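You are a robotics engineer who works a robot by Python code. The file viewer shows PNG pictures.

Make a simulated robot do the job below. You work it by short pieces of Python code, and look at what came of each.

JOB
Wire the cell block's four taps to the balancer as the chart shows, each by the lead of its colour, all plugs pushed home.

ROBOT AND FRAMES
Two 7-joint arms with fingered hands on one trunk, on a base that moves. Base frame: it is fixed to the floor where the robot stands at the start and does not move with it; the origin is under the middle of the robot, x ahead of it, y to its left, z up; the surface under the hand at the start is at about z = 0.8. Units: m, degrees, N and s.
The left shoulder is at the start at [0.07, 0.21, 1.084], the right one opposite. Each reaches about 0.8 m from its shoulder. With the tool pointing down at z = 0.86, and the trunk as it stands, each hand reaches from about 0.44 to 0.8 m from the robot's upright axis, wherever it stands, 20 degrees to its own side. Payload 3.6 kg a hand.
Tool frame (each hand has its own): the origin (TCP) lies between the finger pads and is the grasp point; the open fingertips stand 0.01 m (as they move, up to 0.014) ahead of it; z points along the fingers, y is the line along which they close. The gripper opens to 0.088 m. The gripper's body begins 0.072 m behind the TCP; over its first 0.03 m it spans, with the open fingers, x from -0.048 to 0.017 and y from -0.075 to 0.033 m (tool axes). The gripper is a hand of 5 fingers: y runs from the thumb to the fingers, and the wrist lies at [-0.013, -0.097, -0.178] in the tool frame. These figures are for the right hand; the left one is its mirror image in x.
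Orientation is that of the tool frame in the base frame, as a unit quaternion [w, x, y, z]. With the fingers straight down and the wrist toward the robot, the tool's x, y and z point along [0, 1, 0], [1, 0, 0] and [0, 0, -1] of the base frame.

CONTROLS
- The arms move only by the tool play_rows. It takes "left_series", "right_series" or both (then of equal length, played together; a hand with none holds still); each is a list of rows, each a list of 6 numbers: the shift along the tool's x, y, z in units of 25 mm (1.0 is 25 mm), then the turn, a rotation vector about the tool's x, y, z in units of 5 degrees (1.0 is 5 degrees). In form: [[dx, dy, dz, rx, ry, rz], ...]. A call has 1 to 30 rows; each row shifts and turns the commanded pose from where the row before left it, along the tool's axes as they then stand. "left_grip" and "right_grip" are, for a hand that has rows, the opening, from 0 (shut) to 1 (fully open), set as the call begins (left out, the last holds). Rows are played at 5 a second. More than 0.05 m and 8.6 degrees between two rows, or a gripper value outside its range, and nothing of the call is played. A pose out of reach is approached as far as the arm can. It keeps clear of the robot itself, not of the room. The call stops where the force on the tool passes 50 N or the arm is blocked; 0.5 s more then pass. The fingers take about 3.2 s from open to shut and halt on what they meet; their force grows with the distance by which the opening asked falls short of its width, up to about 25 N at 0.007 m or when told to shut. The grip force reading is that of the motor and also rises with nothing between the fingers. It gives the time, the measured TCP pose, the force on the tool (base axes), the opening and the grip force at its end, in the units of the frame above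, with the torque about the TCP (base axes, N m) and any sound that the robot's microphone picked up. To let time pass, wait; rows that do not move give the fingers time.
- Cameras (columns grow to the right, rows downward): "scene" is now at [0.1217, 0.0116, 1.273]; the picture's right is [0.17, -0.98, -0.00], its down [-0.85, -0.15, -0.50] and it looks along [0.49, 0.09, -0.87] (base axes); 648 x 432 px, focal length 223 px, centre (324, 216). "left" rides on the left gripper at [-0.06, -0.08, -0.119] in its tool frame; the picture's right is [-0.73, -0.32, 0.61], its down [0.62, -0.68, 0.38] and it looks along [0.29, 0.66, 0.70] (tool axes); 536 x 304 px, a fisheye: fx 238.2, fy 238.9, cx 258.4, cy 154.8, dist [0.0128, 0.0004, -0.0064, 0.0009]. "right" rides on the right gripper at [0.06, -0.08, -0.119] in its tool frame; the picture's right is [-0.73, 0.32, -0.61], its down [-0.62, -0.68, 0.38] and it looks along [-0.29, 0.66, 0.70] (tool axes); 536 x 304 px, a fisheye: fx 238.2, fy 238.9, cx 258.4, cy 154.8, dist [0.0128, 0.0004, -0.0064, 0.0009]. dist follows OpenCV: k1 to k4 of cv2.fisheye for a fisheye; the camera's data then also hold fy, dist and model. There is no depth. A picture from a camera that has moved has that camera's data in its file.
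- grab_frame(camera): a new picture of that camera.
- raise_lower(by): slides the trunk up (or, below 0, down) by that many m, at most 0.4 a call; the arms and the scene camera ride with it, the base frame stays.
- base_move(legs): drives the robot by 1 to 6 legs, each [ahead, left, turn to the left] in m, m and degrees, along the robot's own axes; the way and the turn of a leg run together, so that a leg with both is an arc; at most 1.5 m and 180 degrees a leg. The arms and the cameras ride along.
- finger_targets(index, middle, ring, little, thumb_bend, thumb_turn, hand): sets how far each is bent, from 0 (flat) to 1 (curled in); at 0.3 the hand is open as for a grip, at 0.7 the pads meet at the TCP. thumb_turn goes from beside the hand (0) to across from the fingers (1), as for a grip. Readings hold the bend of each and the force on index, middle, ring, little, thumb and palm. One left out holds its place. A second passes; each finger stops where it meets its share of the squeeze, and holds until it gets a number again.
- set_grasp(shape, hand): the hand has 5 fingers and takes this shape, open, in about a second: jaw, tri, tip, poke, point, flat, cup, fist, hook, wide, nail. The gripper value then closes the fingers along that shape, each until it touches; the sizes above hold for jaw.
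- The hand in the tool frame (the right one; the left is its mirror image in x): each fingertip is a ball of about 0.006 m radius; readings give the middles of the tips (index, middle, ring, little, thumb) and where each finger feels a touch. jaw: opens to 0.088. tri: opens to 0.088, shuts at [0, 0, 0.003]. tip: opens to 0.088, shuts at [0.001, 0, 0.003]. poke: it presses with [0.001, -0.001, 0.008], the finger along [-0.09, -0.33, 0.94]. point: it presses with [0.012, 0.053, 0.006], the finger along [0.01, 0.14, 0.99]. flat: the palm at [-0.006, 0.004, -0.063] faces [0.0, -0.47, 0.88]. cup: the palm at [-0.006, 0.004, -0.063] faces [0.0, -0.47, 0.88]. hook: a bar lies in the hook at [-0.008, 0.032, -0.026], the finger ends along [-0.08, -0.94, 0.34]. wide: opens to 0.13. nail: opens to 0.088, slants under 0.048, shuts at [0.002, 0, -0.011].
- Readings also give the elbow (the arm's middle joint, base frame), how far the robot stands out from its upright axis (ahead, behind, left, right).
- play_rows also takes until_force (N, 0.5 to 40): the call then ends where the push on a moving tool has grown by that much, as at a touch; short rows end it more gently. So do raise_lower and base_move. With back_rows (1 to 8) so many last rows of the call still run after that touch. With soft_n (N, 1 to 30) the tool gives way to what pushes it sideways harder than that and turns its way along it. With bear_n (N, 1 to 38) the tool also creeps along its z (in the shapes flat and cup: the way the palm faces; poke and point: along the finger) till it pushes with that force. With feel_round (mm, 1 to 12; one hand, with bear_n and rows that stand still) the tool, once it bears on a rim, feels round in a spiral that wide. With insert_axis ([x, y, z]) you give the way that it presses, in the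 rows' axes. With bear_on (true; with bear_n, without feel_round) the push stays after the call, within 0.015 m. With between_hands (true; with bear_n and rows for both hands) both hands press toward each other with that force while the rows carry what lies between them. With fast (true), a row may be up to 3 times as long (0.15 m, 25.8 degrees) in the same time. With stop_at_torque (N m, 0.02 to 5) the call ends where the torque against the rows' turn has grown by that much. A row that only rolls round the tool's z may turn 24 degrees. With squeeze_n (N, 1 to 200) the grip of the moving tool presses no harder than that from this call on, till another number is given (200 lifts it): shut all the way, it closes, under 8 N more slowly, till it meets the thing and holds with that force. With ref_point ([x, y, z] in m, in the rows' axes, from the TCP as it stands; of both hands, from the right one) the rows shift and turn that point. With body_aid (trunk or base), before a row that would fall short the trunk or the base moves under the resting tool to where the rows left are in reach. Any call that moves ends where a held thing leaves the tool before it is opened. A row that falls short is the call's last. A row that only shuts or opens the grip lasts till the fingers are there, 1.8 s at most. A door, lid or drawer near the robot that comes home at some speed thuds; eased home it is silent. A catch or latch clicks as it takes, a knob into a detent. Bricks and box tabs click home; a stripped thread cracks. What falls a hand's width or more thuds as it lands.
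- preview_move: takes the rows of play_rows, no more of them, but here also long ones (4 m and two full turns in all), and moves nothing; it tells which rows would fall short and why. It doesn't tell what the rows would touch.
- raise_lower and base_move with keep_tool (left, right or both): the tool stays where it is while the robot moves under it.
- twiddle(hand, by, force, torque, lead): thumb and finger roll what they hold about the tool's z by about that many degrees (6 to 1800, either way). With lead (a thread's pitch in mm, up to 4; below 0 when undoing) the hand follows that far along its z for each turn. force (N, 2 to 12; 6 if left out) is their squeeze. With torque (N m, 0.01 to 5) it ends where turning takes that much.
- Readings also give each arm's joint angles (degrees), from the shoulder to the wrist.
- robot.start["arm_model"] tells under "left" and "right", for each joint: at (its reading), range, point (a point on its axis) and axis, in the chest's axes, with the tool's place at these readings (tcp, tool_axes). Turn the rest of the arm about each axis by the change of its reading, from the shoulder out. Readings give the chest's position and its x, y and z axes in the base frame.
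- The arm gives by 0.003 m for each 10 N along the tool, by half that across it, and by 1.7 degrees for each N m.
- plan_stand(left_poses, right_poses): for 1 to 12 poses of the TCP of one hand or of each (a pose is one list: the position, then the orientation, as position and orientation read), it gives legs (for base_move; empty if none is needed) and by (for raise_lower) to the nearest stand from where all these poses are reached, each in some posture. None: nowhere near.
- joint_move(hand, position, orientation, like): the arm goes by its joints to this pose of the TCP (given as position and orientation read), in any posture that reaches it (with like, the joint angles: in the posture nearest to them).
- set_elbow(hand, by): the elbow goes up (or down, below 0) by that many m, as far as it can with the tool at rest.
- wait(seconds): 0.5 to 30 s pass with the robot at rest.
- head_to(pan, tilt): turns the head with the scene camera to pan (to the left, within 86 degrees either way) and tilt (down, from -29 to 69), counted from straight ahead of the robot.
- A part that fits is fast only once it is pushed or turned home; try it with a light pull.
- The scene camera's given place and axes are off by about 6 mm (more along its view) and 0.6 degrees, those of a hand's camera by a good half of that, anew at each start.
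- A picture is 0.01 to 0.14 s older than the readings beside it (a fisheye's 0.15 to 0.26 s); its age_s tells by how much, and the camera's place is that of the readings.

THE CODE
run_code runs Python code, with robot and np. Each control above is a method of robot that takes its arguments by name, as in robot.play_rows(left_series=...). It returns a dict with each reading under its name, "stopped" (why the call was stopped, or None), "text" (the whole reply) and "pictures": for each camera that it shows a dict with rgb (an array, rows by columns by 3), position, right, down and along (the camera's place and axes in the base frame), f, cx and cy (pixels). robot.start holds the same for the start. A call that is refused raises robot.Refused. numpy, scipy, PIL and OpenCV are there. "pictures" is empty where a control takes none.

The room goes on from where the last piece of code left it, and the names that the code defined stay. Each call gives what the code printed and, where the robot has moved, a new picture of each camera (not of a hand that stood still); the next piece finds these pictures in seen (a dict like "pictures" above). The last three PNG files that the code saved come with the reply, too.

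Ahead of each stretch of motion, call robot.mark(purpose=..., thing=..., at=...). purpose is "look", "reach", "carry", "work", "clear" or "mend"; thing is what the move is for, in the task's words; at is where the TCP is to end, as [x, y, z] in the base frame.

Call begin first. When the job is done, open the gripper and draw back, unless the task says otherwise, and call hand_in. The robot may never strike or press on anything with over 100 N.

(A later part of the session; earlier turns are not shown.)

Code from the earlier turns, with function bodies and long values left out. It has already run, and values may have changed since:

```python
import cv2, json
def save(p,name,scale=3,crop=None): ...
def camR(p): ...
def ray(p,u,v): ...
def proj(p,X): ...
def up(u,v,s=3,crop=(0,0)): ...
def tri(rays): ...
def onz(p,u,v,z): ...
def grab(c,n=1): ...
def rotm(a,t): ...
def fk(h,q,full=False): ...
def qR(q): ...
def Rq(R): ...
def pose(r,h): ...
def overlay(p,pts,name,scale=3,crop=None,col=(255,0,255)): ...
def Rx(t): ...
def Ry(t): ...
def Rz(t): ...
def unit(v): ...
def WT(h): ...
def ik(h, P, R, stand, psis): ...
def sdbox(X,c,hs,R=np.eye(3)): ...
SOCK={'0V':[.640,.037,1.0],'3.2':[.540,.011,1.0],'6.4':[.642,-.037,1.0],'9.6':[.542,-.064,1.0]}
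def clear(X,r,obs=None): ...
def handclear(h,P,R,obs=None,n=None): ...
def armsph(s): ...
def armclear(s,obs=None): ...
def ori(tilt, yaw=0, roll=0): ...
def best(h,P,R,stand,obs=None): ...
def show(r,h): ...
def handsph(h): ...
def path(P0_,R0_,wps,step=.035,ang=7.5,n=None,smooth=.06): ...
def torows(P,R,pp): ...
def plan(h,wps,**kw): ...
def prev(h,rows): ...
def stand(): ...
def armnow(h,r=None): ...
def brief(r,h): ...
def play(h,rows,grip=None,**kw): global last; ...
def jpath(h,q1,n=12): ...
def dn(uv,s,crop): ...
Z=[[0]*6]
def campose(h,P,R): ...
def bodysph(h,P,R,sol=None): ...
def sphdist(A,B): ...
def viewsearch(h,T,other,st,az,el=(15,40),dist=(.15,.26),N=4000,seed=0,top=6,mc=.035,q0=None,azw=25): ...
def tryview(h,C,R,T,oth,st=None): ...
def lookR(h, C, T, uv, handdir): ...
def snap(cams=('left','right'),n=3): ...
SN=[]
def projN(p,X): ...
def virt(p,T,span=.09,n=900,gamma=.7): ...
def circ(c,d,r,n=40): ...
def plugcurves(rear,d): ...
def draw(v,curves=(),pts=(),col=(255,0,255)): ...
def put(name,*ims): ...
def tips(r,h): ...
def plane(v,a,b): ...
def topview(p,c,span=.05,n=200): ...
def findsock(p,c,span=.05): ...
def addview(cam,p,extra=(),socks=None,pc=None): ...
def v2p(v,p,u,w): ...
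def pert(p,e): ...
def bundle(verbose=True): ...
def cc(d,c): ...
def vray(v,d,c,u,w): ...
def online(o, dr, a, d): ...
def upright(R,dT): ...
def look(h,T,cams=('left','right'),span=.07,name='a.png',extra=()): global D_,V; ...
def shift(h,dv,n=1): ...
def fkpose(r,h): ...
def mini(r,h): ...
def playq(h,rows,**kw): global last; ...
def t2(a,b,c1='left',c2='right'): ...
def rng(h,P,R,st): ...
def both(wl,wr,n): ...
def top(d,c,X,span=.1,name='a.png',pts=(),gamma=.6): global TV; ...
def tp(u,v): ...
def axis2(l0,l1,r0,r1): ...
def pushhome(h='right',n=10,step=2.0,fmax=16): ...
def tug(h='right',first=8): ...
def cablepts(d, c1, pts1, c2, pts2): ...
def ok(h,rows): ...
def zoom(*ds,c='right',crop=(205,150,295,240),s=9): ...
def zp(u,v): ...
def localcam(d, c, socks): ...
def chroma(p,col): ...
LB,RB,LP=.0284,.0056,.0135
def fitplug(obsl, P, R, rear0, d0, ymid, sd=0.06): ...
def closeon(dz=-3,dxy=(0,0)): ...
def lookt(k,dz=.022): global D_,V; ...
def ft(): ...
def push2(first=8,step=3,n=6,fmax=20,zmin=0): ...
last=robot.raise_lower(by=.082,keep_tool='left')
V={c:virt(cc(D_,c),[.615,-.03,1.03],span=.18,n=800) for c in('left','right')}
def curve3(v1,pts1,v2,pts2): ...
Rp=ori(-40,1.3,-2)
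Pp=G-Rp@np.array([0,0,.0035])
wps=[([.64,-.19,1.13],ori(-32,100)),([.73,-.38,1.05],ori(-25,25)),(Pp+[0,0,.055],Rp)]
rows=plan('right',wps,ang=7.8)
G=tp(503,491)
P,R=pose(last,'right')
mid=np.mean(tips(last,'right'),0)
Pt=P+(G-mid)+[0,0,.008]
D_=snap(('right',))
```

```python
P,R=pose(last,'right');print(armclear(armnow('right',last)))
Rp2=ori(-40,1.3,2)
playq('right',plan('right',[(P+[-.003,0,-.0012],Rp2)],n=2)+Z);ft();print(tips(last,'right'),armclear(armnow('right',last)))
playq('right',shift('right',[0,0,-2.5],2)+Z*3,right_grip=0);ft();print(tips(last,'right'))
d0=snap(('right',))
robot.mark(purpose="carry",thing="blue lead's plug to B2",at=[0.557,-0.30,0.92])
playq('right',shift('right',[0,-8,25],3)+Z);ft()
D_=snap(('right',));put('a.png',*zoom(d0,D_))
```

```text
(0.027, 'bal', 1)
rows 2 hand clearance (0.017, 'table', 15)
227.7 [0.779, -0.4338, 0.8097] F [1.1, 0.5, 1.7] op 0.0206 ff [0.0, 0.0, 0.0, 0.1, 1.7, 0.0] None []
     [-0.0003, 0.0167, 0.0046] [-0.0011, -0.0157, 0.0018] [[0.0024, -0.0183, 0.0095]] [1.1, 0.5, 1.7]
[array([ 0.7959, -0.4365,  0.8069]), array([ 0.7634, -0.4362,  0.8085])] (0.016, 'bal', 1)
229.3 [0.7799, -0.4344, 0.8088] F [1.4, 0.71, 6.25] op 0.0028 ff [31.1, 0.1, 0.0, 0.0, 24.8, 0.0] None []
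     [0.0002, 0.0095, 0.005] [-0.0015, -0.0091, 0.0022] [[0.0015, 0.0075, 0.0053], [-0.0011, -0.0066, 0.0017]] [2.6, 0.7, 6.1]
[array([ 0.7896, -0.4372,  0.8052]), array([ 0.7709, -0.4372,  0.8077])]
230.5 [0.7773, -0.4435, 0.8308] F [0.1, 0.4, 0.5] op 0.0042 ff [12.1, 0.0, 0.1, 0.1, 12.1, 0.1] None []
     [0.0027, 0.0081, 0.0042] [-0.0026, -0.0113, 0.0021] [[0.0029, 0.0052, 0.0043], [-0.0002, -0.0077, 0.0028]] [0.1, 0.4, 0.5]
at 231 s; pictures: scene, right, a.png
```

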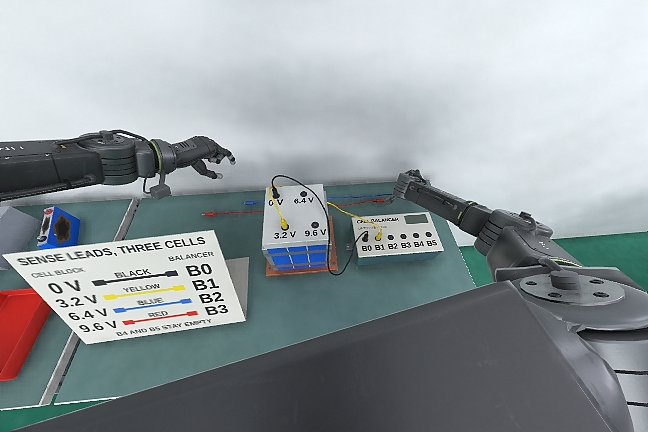

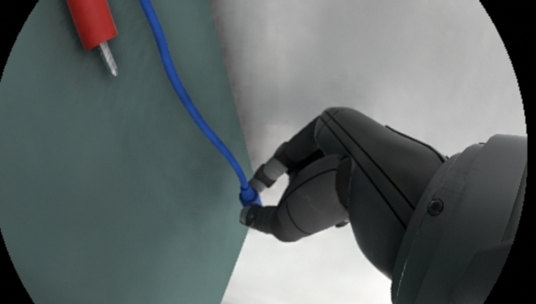

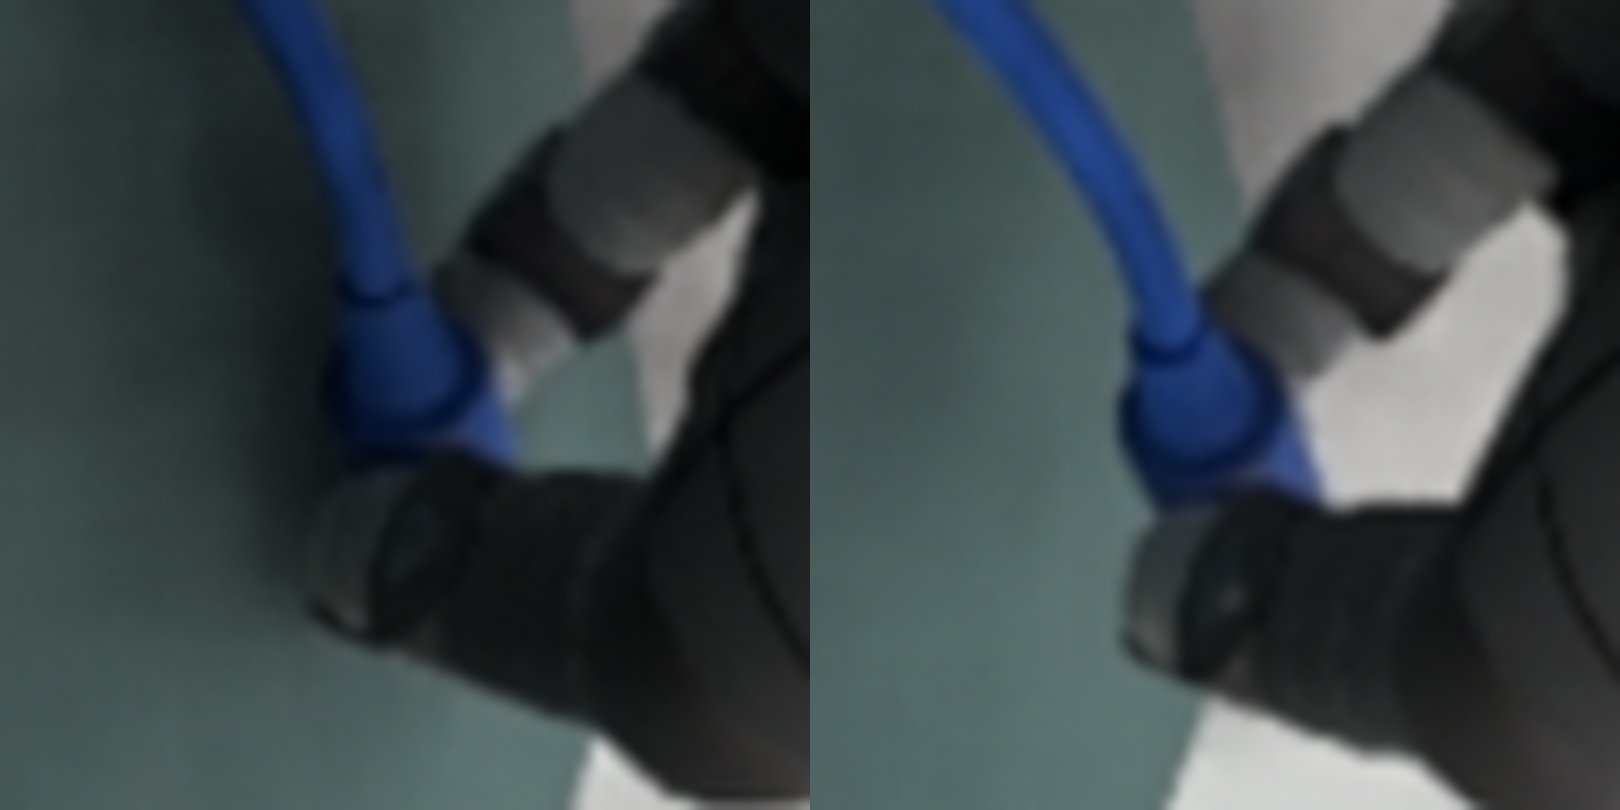

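```python
def inhand(d,rear_uv,cone_uv,d0,rear0=(.006,0,0)):
    r=d['r'];P,R=pose(r,'right');p=cc(d,'right');a,b=[np.array(r['right_fingertips'][i]) for i in(0,4)];m=(a+b)/2
    t,dd=fitplug([(p,0,zp(*rear_uv),.3),(p,-.010,zp(*cone_uv),.3)],P,R,np.array(rear0),unit(np.array(d0)),m[1])
    re=t-dd*(LB+LP);s=(m-re)@dd;off=re+dd*s-m;n=unit(np.cross(dd,a-b));n*=np.sign(n[2]);print('pinch from rear',round(s*1e3,1),'ahead of pinch line',round(off@n*1e3,1));return t,dd
inhand(d0,(403,385),(378,283),[-.77,0,.64])
tipT,dT=inhand(D_,(1204,415),(1166,336),[-.77,-.05,.64])
print(last['right_grip_force'],last['right_bend'])
for i,s in enumerate(SN):
    r=s['r'];print(i,r['time_s'],r['right_position'],r['right_opening'],r['right_finger forces'][0],r['right_fingertips'][0],r['right_fingertips'][4])
```

```text
rear [ 0.0049  0.0006 -0.0003] d [-0.7731 -0.0822  0.6289] a -50.9 res [-0.2 -1.4 -0.3  0.1 -0.7 -0.   0.7]
pinch from rear 6.8 ahead of pinch line 0.5
rear [ 0.006  -0.0019 -0.0025] d [-0.7829  0.0698  0.6182] a -51.7 res [-0.4  2.   0.2 -0.3  0.8  0.2 -0.7]
pinch from rear 8.2 ahead of pinch line -0.8
10.8 [0.67, 1.0, 1.0, 1.0, 0.66, 1.0]
0 27.0 [0.5284, -0.246, 0.9278] 0.0072 13.0 [0.0015, 0.0095, 0.0034] [-0.0011, -0.0099, 0.0016]
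1 28.4 [0.554, -0.219, 0.9172] 0.0072 13.0 [0.0015, 0.0095, 0.0034] [-0.0005, -0.0099, 0.0009]
2 31.0 [0.5565, -0.2175, 0.9098] 0.0072 13.0 [0.0015, 0.0095, 0.0034] [-0.0005, -0.0099, 0.0009]
3 34.3 [0.5534, -0.2203, 0.9048] 0.0063 23.0 [0.0015, 0.0095, 0.0034] [0.0007, -0.0091, 0.0019]
4 37.3 [0.5543, -0.224, 0.8926] 0.0058 0.0 [0.0025, 0.0044, 0.0019] [-0.0051, 0.0005, -0.0008]
5 39.5 [0.5544, -0.2157, 0.8995] 0.0241 0.1 [-0.0002, 0.0187, 0.004] [-0.0006, -0.0198, 0.0029]
6 45.4 [0.5564, -0.2096, 0.8985] 0.0039 23.4 [0.002, 0.0034, 0.0019] [0.0022, -0.0059, 0.0018]
7 48.4 [0.5574, -0.2055, 0.8942] 0.0032 6.1 [0.002, 0.0007, 0.0019] [0.0043, -0.006, 0.0002]
8 55.3 [0.5572, -0.205, 0.8873] 0.0019 8.0 [0.002, 0.0019, 0.0021] [0.0073, -0.0014, -0.0007]
9 58.9 [0.5581, -0.2158, 0.9213] 0.0234 0.0 [0.0004, 0.0172, 0.0023] [0.0, -0.018, 0.0019]
10 61.2 [0.5576, -0.2175, 0.9215] 0.006 2.0 [0.0009, 0.0064, 0.0035] [0.0012, -0.009, 0.0019]
11 71.9 [0.5592, -0.2174, 0.9108] 0.0 14.3 [0.0015, -0.0024, 0.0003] [-0.005, 0.0046, -0.0036]
12 73.8 [0.5676, -0.2358, 0.9457] 0.0242 0.0 [-0.0002, 0.0179, 0.0033] [0.0004, -0.0192, 0.0031]
13 80.1 [0.2733, 0.2355, 0.8629] 0.0242 0.0 [-0.0002, 0.0179, 0.0033] [0.0004, -0.0192, 0.0031]
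14 81.2 [0.277, 0.2418, 0.8207] 0.0242 0.0 [-0.0002, 0.0179, 0.0033] [0.0004, -0.0192, 0.0031]
15 87.0 [0.2755, 0.2435, 0.809] 0.0107 26.4 [0.0013, 0.0096, 0.0034] [0.0016, -0.0086, 0.0007]
16 92.8 [0.6297, 0.0297, 1.0683] 0.0106 19.7 [0.0005, 0.0104, 0.0017] [0.0012, -0.008, 0.0016]
17 94.0 [0.6337, 0.0378, 1.0445] 0.0106 19.7 [0.0005, 0.0104, 0.0017] [0.0012, -0.008, 0.0016]
18 99.9 [0.6315, 0.0368, 1.0217] 0.0106 19.4 [0.0005, 0.0104, 0.0017] [-0.0001, -0.0077, 0.0004]
19 103.5 [0.5833, 0.0423, 1.1026] 0.0269 0.0 [0.0, 0.0189, 0.0034] [-0.0001, -0.0194, 0.0024]
20 112.8 [0.7717, -0.3015, 0.9728] 0.0223 0.1 [-0.0002, 0.0176, 0.0031] [-0.0001, -0.0172, 0.0036]
21 114.8 [0.804, -0.3052, 0.825] 0.0223 0.1 [-0.0002, 0.0176, 0.0031] [-0.0001, -0.0172, 0.0036]
22 117.0 [0.8069, -0.3046, 0.8107] 0.0191 1.7 [0.0002, 0.0161, 0.004] [-0.0001, -0.0172, 0.0036]
23 118.8 [0.8074, -0.3057, 0.8103] 0.0007 35.0 [0.0005, 0.0119, 0.0054] [0.0001, -0.0067, 0.0024]
24 120.5 [0.7941, -0.3592, 0.8857] 0.0008 13.2 [0.0, 0.0088, 0.0063] [0.0012, -0.0098, 0.0026]
25 124.9 [0.7899, -0.6723, 1.0995] 0.0004 13.0 [0.0, 0.0088, 0.0063] [0.0012, -0.0098, 0.0026]
26 132.0 [0.5556, -0.275, 0.9451] 0.0 12.3 [-0.0002, 0.01, 0.0051] [0.0017, -0.0082, 0.0026]
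27 133.3 [0.5544, -0.2613, 0.9151] 0.0 12.7 [-0.0002, 0.01, 0.0051] [0.0004, -0.0091, 0.0031]
28 135.6 [0.5554, -0.2586, 0.907] 0.0 21.3 [0.0012, 0.009, 0.0048] [0.0004, -0.0091, 0.0031]
29 141.2 [0.555, -0.2638, 0.9004] 0.0 0.0 [0.0023, 0.002, 0.0021] [-0.0052, 0.0022, -0.0023]
30 142.8 [0.5546, -0.3, 0.9494] 0.018 0.1 [-0.0004, 0.0156, 0.0031] [0.0003, -0.0164, 0.0028]
31 145.9 [0.7905, -0.2376, 0.8311] 0.0196 0.0 [-0.0002, 0.0174, 0.0042] [0.0001, -0.017, 0.0018]
32 148.1 [0.8008, -0.2344, 0.8119] 0.02 0.1 [-0.0002, 0.0174, 0.0042] [0.0, -0.0178, 0.0033]
33 150.7 [0.803, -0.2357, 0.8097] 0.0128 19.9 [0.0006, 0.0081, 0.0023] [0.0018, -0.0097, 0.0008]
34 152.7 [0.7355, -0.212, 0.9986] 0.0 0.1 [0.0026, -0.0008, 0.0021] [-0.0064, 0.0003, -0.0004]
35 152.7 [0.7355, -0.212, 0.9986] 0.0 0.1 [0.0026, -0.0008, 0.0021] [-0.0064, 0.0003, -0.0004]
36 157.1 [0.7371, -0.2418, 0.8302] 0.0241 0.1 [-0.0005, 0.0167, 0.0036] [-0.0013, -0.0182, 0.0022]
37 159.4 [0.7206, -0.2614, 0.8159] 0.0236 0.0 [-0.0005, 0.0167, 0.0036] [-0.0013, -0.0182, 0.0022]
38 162.1 [0.7241, -0.2544, 0.8096] 0.0215 0.8 [-0.0005, 0.0167, 0.0036] [0.0006, -0.0181, 0.0028]
39 163.8 [0.725, -0.2529, 0.81] 0.0046 29.5 [-0.0005, 0.0111, 0.0038] [-0.0004, -0.0068, 0.0023]
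40 165.3 [0.7218, -0.2522, 0.8304] 0.0068 11.2 [0.0025, 0.0092, 0.0037] [0.0011, -0.0102, 0.0024]
41 170.5 [0.5392, 0.0008, 1.0706] 0.0059 11.9 [-0.0008, 0.0105, 0.0041] [-0.002, -0.0075, 0.0023]
42 172.0 [0.5377, 0.0067, 1.0428] 0.0059 11.7 [-0.0008, 0.0105, 0.0041] [-0.0002, -0.0085, 0.002]
43 173.9 [0.5384, 0.0056, 1.0382] 0.0056 16.7 [-0.0008, 0.0105, 0.0041] [0.0011, -0.0075, 0.0018]
44 174.9 [0.5379, 0.0053, 1.0406] 0.0056 11.4 [-0.0008, 0.0105, 0.0041] [0.001, -0.008, 0.0036]
45 176.0 [0.5374, 0.0027, 1.0413] 0.0056 11.6 [-0.0008, 0.0105, 0.0041] [0.001, -0.008, 0.0036]
46 178.1 [0.5375, 0.0056, 1.0349] 0.0058 17.6 [0.0008, 0.0116, 0.0033] [-0.0004, -0.0074, 0.0021]
47 182.7 [0.5354, -0.0009, 1.0207] 0.0001 0.0 [0.0025, 0.0, 0.0014] [-0.0052, -0.0039, 0.0016]
48 185.4 [0.5396, 0.0103, 1.0338] 0.0215 0.1 [0.0, 0.0169, 0.0028] [-0.0007, -0.0167, 0.0023]
49 187.4 [0.542, 0.0148, 1.0339] 0.006 19.7 [0.0022, 0.0037, 0.0019] [0.0, -0.0032, -0.0002]
50 190.9 [0.5422, 0.0202, 1.0343] 0.0036 1.9 [0.0016, 0.0028, 0.0019] [-0.004, -0.0027, -0.0004]
51 194.4 [0.5384, 0.0071, 1.0493] 0.0172 0.0 [-0.0001, 0.0134, 0.0024] [0.0, -0.0145, 0.0026]
52 198.1 [0.5357, 0.0088, 1.0469] 0.0022 2.9 [0.0008, 0.0071, 0.0043] [-0.0012, -0.0089, 0.0024]
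53 199.0 [0.5362, 0.0086, 1.0477] 0.0022 2.7 [0.0008, 0.0071, 0.0043] [-0.0001, -0.0093, 0.0036]
54 203.7 [0.5375, 0.0098, 1.0267] 0.0018 1.9 [0.0012, 0.0083, 0.0046] [-0.0022, -0.0118, 0.0035]
55 205.6 [0.5377, 0.0077, 1.0304] 0.0166 0.1 [0.0006, 0.0142, 0.0035] [0.0001, -0.0149, 0.0021]
56 209.7 [0.5355, 0.0063, 1.0209] 0.0071 22.6 [0.0017, 0.0092, 0.003] [-0.0077, -0.009, 0.0012]
57 211.9 [0.5371, 0.0065, 1.0181] 0.0075 27.6 [0.0001, 0.0122, 0.0025] [-0.0058, -0.008, 0.001]
58 214.6 [0.5371, 0.0067, 1.0185] 0.0073 23.6 [0.0013, 0.0095, 0.0033] [-0.0049, -0.008, 0.0013]
59 218.8 [0.5252, -0.0166, 1.1157] 0.0206 0.0 [-0.0003, 0.0167, 0.0046] [0.0006, -0.0169, 0.0028]
60 224.2 [0.7769, -0.4333, 0.8636] 0.0207 0.0 [-0.0003, 0.0167, 0.0046] [0.0006, -0.0169, 0.0028]
61 226.9 [0.7829, -0.4356, 0.8101] 0.0206 0.8 [-0.0003, 0.0167, 0.0046] [0.0006, -0.0169, 0.0028]
62 229.3 [0.7799, -0.4344, 0.8088] 0.0028 31.1 [0.0002, 0.0095, 0.005] [-0.0015, -0.0091, 0.0022]
63 230.5 [0.7773, -0.4435, 0.8308] 0.0042 12.1 [0.0027, 0.0081, 0.0042] [-0.0026, -0.0113, 0.0021]
at 231 s; pictures: none, as the robot has not moved
```

```python
st=stand()
for P_,R_ in[([.775,-.60,1.225],ori(-25,-5,10)),([.775,-.56,1.28],ori(-25,-5,15))]:
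    print(best('right',P_,R_,st),handclear('right',np.array(P_),R_));rng('right',P_,R_,st)
rows=plan('right',[([.777,-.51,.99],ori(-35,0,4))],step=.03)
play('right',rows+Z);ft()
d0=D_;D_=snap(('right',));put('a.png',*zoom(d0,D_))
```

```text
(30, array([-13., 111.,   5.,  84.,  70., -47.,  26.]), 34, (0.166, 'wall', 1)) (0.064, 'wall', 15)
     [(-30, -79, 1, 165), (-15, -72, 8, 168), (0, -64, 16, 171), (15, -55, 25, 168), (30, -46, 34, 166), (45, -36, 25, 165), (60, -26, 16, 164), (75, -16, 6, 164), (105, -7, 7, 149), (120, -16, 15, 151)]
     [(0, 64, 6, 171), (15, 55, 12, 168), (30, 46, 17, 166), (45, 36, 21, 165), (60, 26, 16, 164), (75, 16, 6, 164), (105, 7, 7, 149), (120, 16, 15, 151)]
(30, array([ -8., 113.,   8.,  90.,  66., -52.,  32.]), 29, (0.177, 'wall', 1)) (0.065, 'wall', 15)
     [(-15, -78, 2, 180), (0, -70, 10, 182), (15, -61, 19, 179), (30, -52, 28, 177), (45, -42, 23, 175), (60, -31, 13, 174), (75, -20, 3, 173), (105, -2, 4, 162), (120, -12, 13, 164)]
     [(-15, 78, 2, 180), (0, 70, 10, 182), (15, 61, 18, 179), (30, 52, 24, 177), (45, 42, 23, 175), (60, 31, 13, 174), (75, 20, 3, 173), (105, 2, 4, 162), (120, 12, 13, 164)]
rows 7 hand clearance (0.029, 'bal', 0)
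t 233.5 right P [ 0.7777 -0.5083  0.9923] F [-0.1, -0.4, -0.5] open 0.0043 grip 11.0 ff [12.1, 0.0, 0.0, 0.0, 12.1, 0.0] q [36.2, 68.5, -48.2, 89.3, 19.7, -62.3, 34.8] chest [0.1429, -0.0798, 1.2913] arm (0.145, 'wall', 0) stopped None
   > right_touch: [[0.0026, 0.0054, 0.0047], -, -, -, [0.0007, -0.0086, 0.0031]]
   > right joints allow a turn about the tool's z of: [30.0, -90.0]
     [0.0018, 0.0084, 0.0033] [0.0009, -0.0127, 0.0035] [[0.0026, 0.0054, 0.0047], [0.0007, -0.0086, 0.0031]] [-0.1, -0.4, -0.5]
at 234 s; pictures: scene, right, a.png
```

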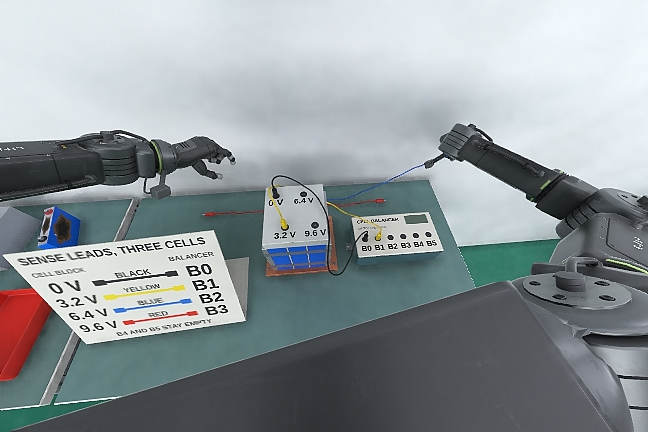

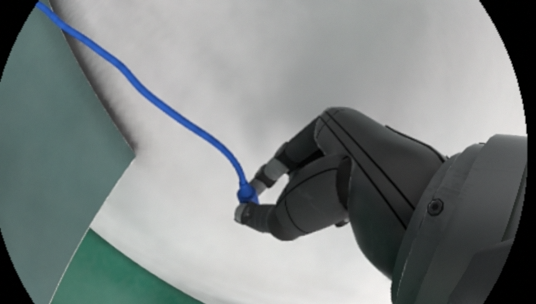

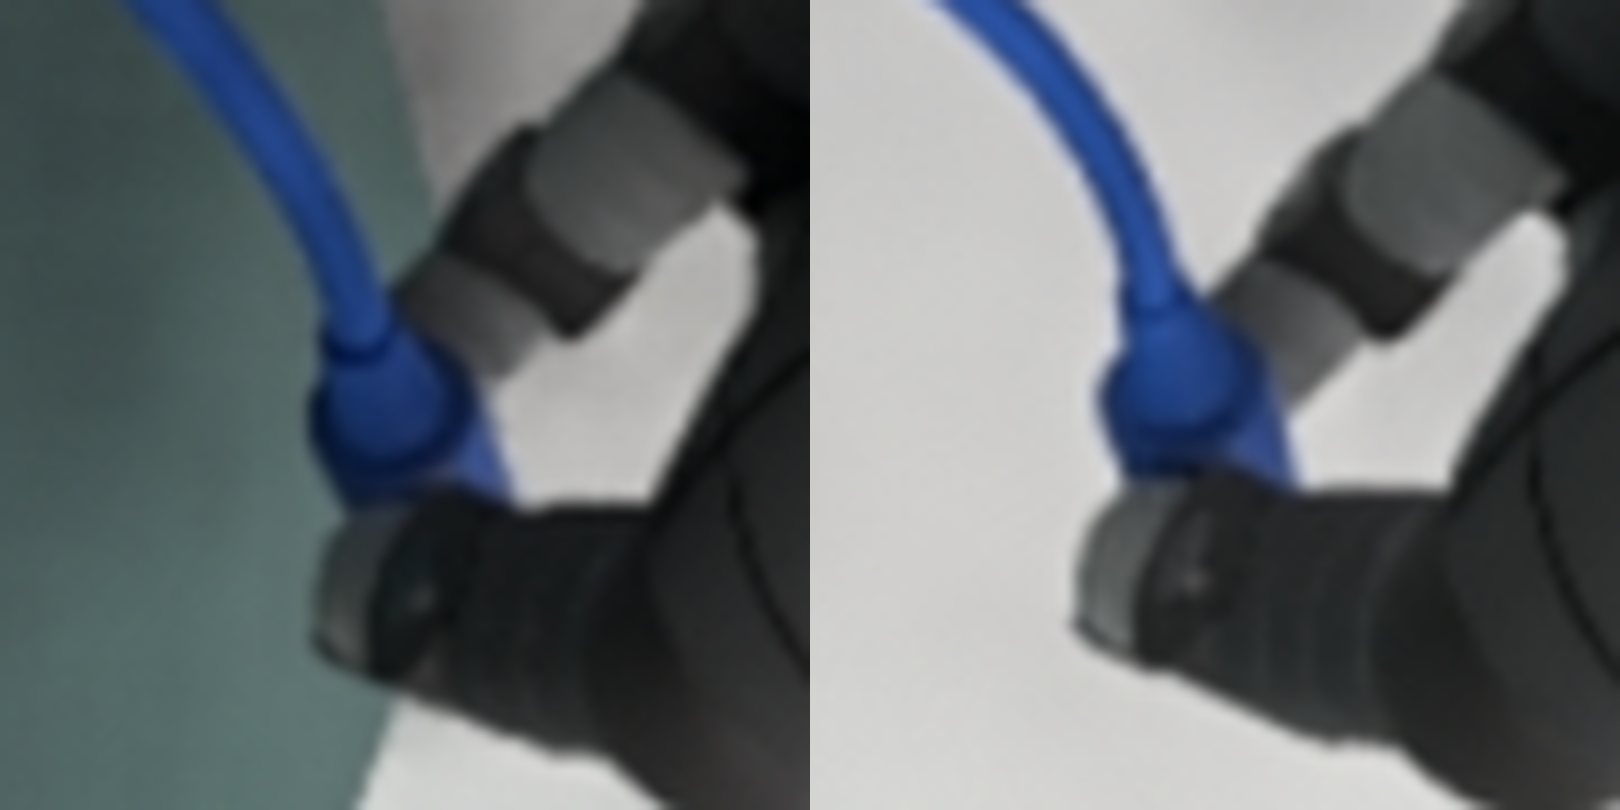

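```python
P,R=pose(last,'right')
rows=plan('right',[([.778,-.60,1.225],ori(-25,-5,10))],step=.03)
playq('right',rows[:5]);ft()
th=last['right_fingertips'][4];ix=last['right_fingertips'][0]
if not last['stopped'] and abs(th[0]-ix[0])<.005 and min(th[2],ix[2])>.0012:
    playq('right',rows[5:]+Z);ft()
d0=D_;D_=snap(('right','scene'));put('a.png',zoom(D_)[0][:800],virt(cc(D_,'scene'),[.72,-.22,.82],span=.4,n=800)['rgb'])
```

```text
rows 10 hand clearance (0.057, 'wall', 15)
235.5 [0.778, -0.5571, 1.11] F [-0.6, -0.4, -0.1] op 0.0043 ff [12.0, 0.1, 0.0, 0.0, 11.9, 0.0] None []
     [0.0038, 0.0078, 0.0037] [0.0009, -0.0127, 0.0035] [[0.0028, 0.0049, 0.0046], [0.0016, -0.0083, 0.0031]] [-0.6, -0.4, -0.1]
237.5 [0.7773, -0.6014, 1.2235] F [-0.3, 0.6, -0.2] op 0.0053 ff [12.4, 0.0, 0.0, 0.0, 12.5, 0.0] None []
     [0.0048, 0.0075, 0.0038] [-0.0008, -0.0117, 0.0026] [[0.0036, 0.0052, 0.0037], [0.0002, -0.007, 0.0034]] [-0.3, 0.6, -0.2]
at 240 s; pictures: scene, right, a.png
```

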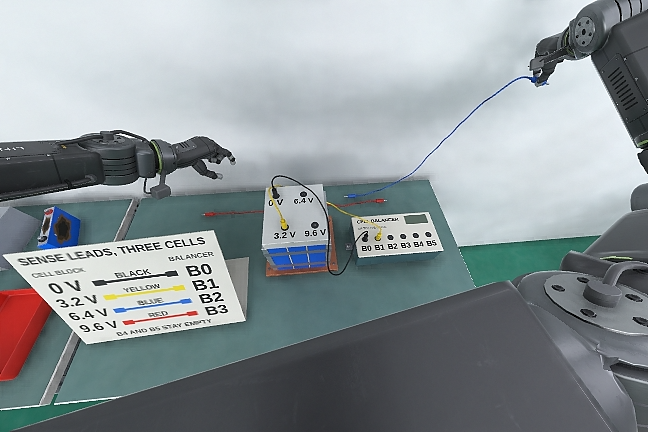

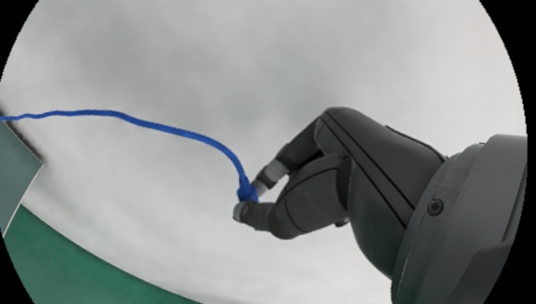

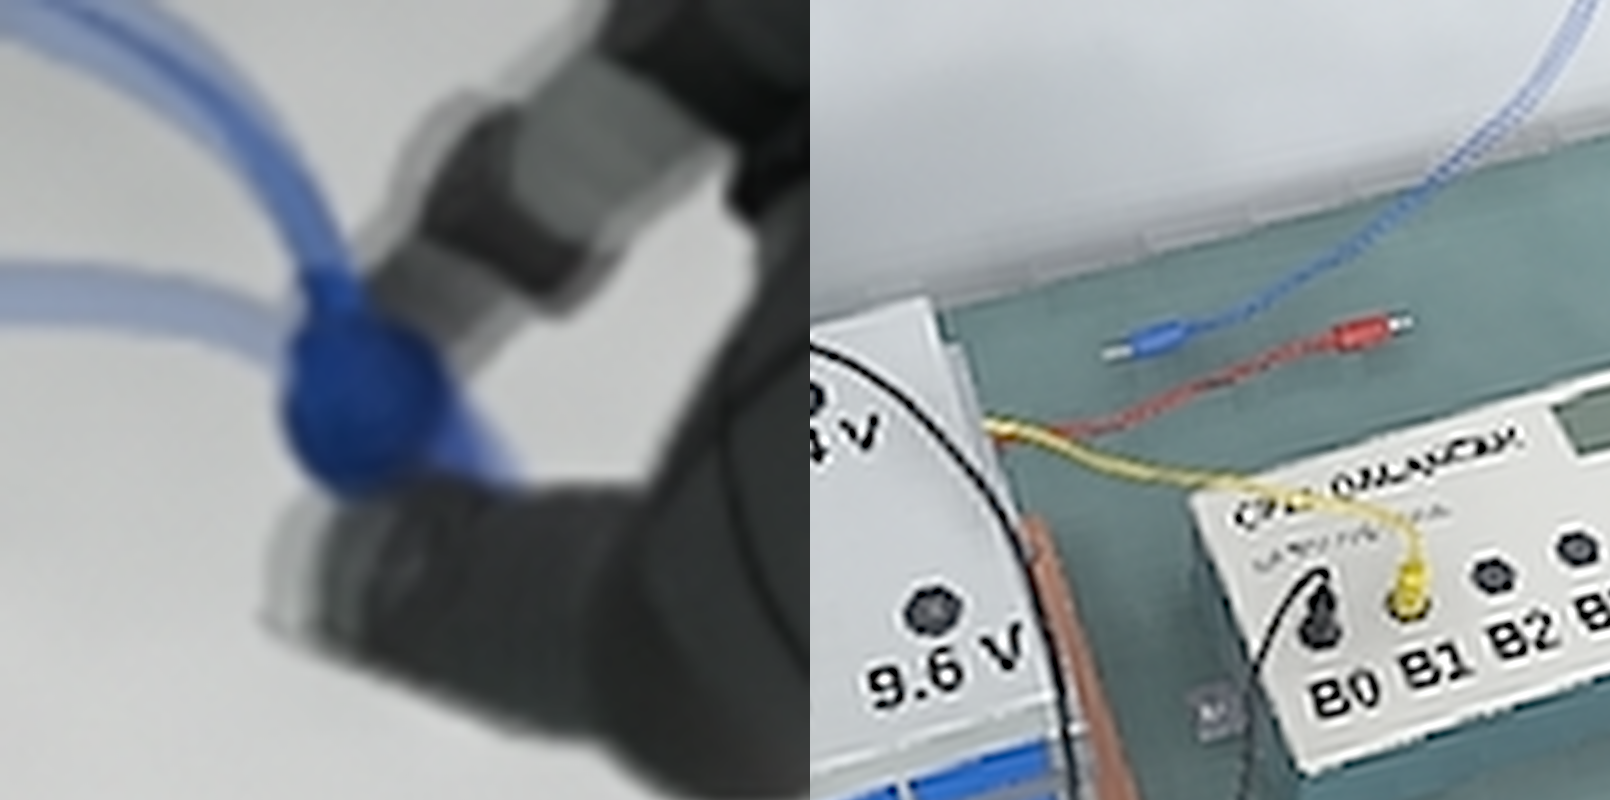

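```python
RB=ori(51,-10);S2=SOCK['B2']
rows=plan('right',[([.69,-.45,1.10],ori(10,-8,5)),([S2[0],S2[1]-.012,.935],RB)],step=.035,ang=6.5)
play('right',rows+Z*2,squeeze_n=6.5);ft()
D_=snap(('right','scene'),n=1);put('a.png',zoom(D_)[0][:800],virt(cc(D_,'scene'),S2+[0,0,.03],span=.15,n=800)['rgb'])
```

```text
rows 15 hand clearance (0.052, 'bal', 18)
t 245.2 right P [ 0.5597 -0.3041  0.9363] F [0.0, -0.1, 0.0] open 0.0023 grip 3.4 ff [4.0, 0.0, 0.0, 0.0, 4.1, 0.0] q [-36.0, 24.8, 25.5, 119.7, 74.6, -43.6, 15.0] chest [0.1409, -0.0795, 1.2903] arm (0.123, 'bal', 0) stopped None
   > left_mean force: [-0.08, 0.14, 0.35]
   > right_mean force: [-0.07, 0.05, 0.16]
   > right_touch: [[0.0001, 0.005, 0.0035], -, -, -, [-0.0012, -0.0078, 0.0043]]
   > right joints allow a turn about the tool's z of: [190.0, -110.0]
     [0.0006, 0.009, 0.0038] [0.0006, -0.0118, 0.0022] [[0.0001, 0.005, 0.0035], [-0.0012, -0.0078, 0.0043]] [0.0, -0.1, 0.0]
at 246 s; pictures: scene, right, a.png
```

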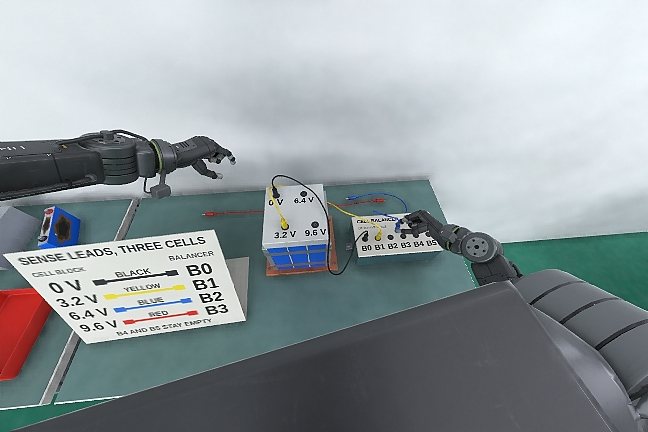

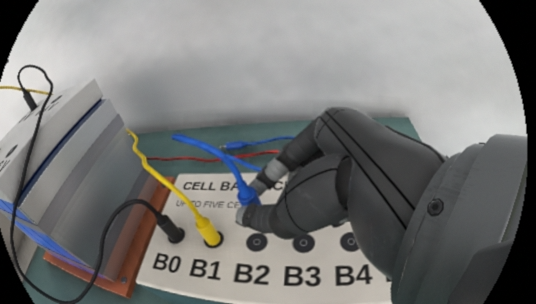

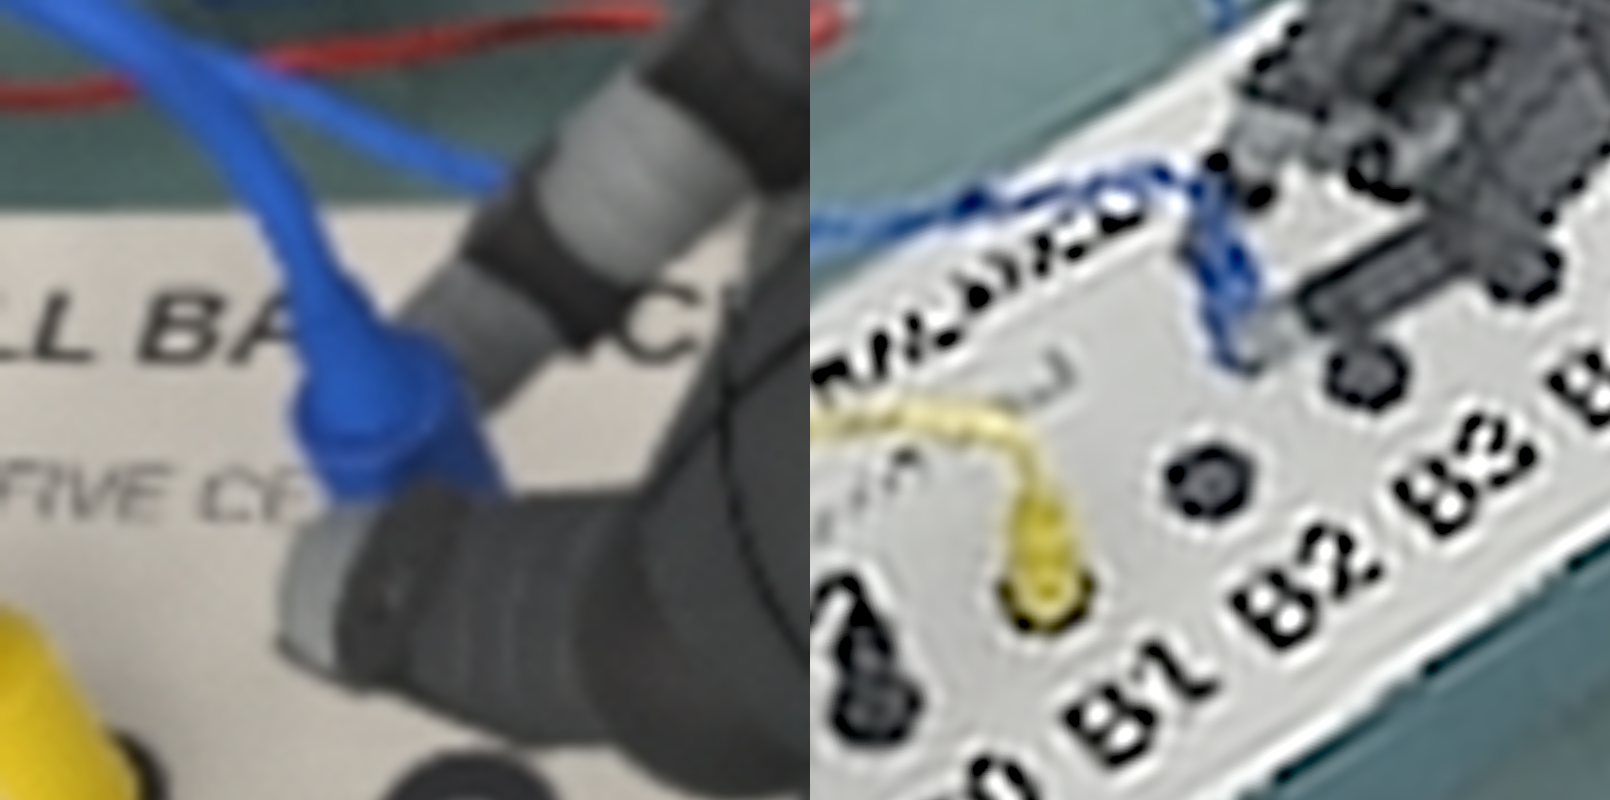

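```python
D_=snap(('right','scene'),n=4)
ps=localcam(D_,'scene',['B2','B3','B4','B5','9.6']) if 'B4' in SOCK else localcam(D_,'scene',['B2','B3','9.6'])
pr=localcam(D_,'right',[k for k in('B2','B3','B4') if k in SOCK])
tipT,dT=inhand(D_,(375,400),(335,308),[-.77,0,.64])
P,R=pose(last,'right');print('tip',P+R@tipT,'dir',R@dT)
Vs=virt(ps,S2+[0,0,.03],span=.11,n=800);Vc=virt(chroma(ps,'blu'),S2+[0,0,.03],span=.11,n=800)
ax=[P+R@(tipT-s*dT) for s in(0,LP,LP+LB,LP+LB+.01)]
put('a.png',draw(Vs,[],ax+tips(last,'right')+[S2]),draw(Vc,[],ax));put('b.png',*zoom(D_))
```

```text
scene ['B2', '9.6'] [-0.   0.  -0.1 -0.1  0.1 -0. ]
rear [ 0.0083 -0.0015 -0.0003] d [-0.8092 -0.0036  0.5875] a -54.0 res [-1.1 -0.1 -0.2 -0.4 -0.3  0.4  0.2]
pinch from rear 8.2 ahead of pinch line 1.9
tip [ 0.5586 -0.3011  0.9011] dir [-0.011  -0.0536 -0.9985]
at 246 s; pictures: a.png, b.png
```

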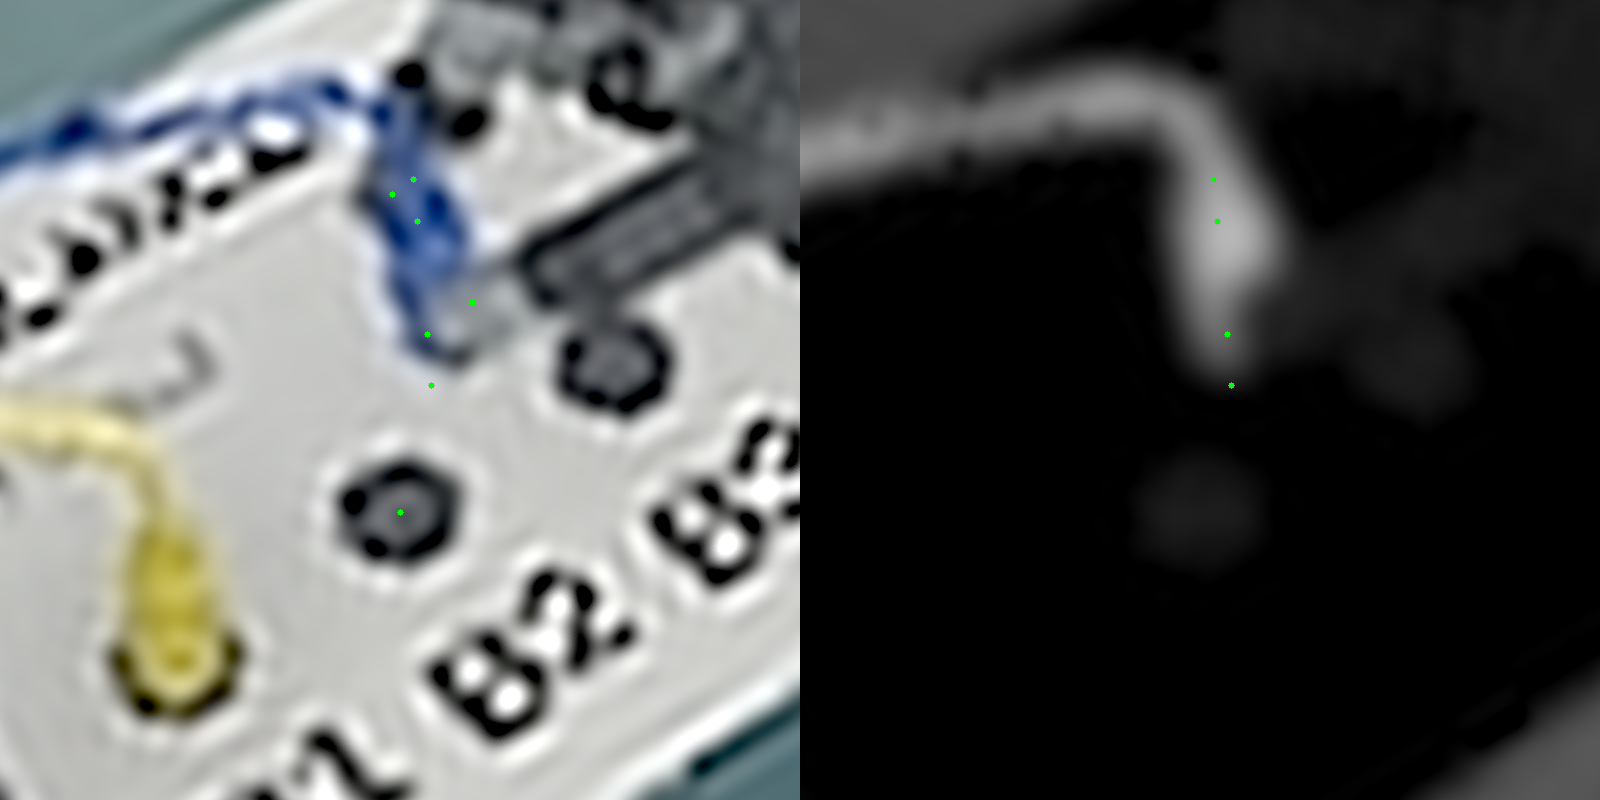

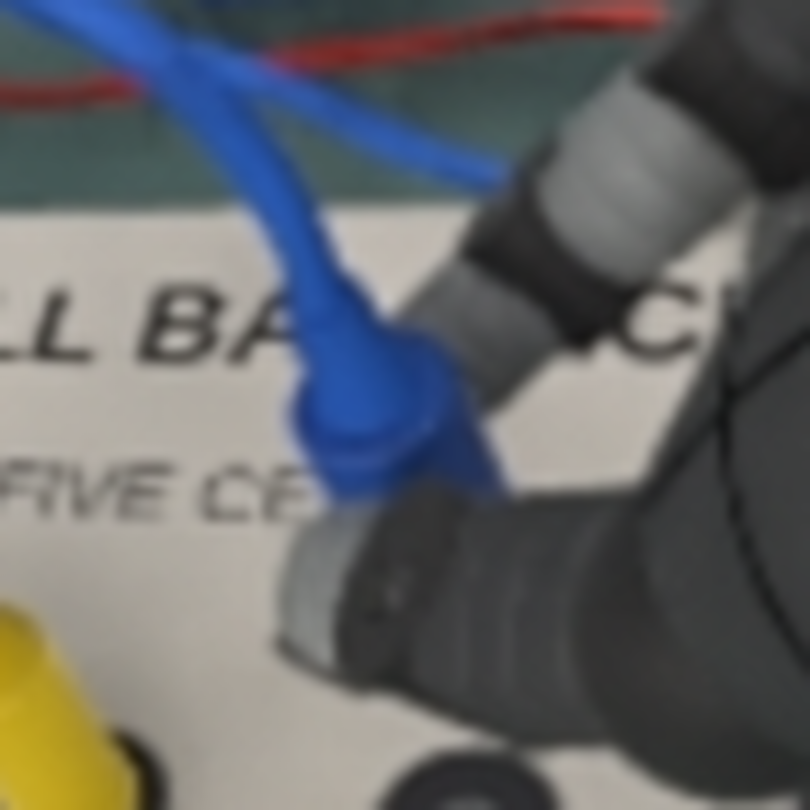

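```python
SOCK['B4']=2*SOCK['B3']-SOCK['B2']
for k in('B2','B3','B4'):print(k,findsock(cc(D_,'right'),SOCK[k],span=.04))
def outline(tip,d):
    u=unit(np.cross(d,[.3,1,.1]));v=np.cross(d,u);t=np.linspace(0,2*np.pi,40)[:,None]
    return [tip-d*s+r*(np.cos(t)*u+np.sin(t)*v) for s,r in((0,.0012),(LP,.00565),(LP+LB*.5,.00565),(LP+LB,.00565),(LP+LB,.004),(LP+LB+.01,.0026))]
def zdraw(p,curves,crop=(205,150,295,240),s=9,col=(255,0,255)):
    im=cv2.resize(np.asarray(p['rgb'])[crop[1]:crop[3],crop[0]:crop[2]],None,fx=s,fy=s,interpolation=cv2.INTER_LANCZOS4);im=(255*(im/255)**.7).astype(np.uint8)
    for c in curves:cv2.polylines(im,[((projN(p,c)-crop[:2]+.5)*s-.5).round().astype(np.int32)],False,col,1,cv2.LINE_AA)
    return im
def ring(c,r=.0095):
    t=np.linspace(0,2*np.pi,40)[:,None];return c+r*(np.cos(t)*[1,0,0]+np.sin(t)*[0,1,0])
def lookB(k):
    global D_,Vs,ps,pr
    D_=snap(('right','scene'),n=4);ps=localcam(D_,'scene',['B2','B3','B4','9.6']);pr=cc(D_,'right')
    P,R=pose(last,'right');print('tip-target',(P+R@tipT-SOCK[k])*1e3,'dir',R@dT)
    Vs=virt(ps,SOCK[k]+[0,0,.02],span=.09,n=800);Vc=virt(chroma(ps,'blu' if k=='B2' else 'red'),SOCK[k]+[0,0,.02],span=.09,n=800)
    ax=[P+R@(tipT-s*dT) for s in(0,LP,LP+LB,LP+LB+.01)];rs=[ring(SOCK[j]) for j in('B1','B2','B3','B4')]
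    put('a.png',draw(Vs,rs,ax),draw(Vc,[],ax));cr=(195,160,315,270)
    put('b.png',zdraw(pr,[],cr,7),zdraw(pr,outline(P+R@tipT,R@dT)+rs,cr,7))
P,R=pose(last,'right');RU=upright(R,dT)
playq('right',plan('right',[(S2+[0,0,.0035]-RU@tipT,RU)],n=4)+Z*3);ft()
lookB('B2')
```

```text
B2 None
B3 None
B4 None
rows 4 hand clearance (0.029, 'bal', 18)
247.8 [0.5571, -0.301, 0.9144] F [0.23, -0.19, 0.06] op 0.0037 ff [4.0, 0.1, 0.1, 0.0, 4.0, 0.0] None []
     [0.0006, 0.009, 0.0038] [-0.0007, -0.0126, 0.0028] [[-0.0003, 0.0051, 0.0035], [-0.0015, -0.008, 0.0027]] [0.0, -0.5, -0.5]
scene ['9.6'] [-0.   0.  -0.  -0.1 -0.1  0. ]
tip-target [-0.5348 -1.6491  3.5498] dir [-0.0035  0.0029 -1.    ]
at 248 s; pictures: scene, right, a.png, b.png
```

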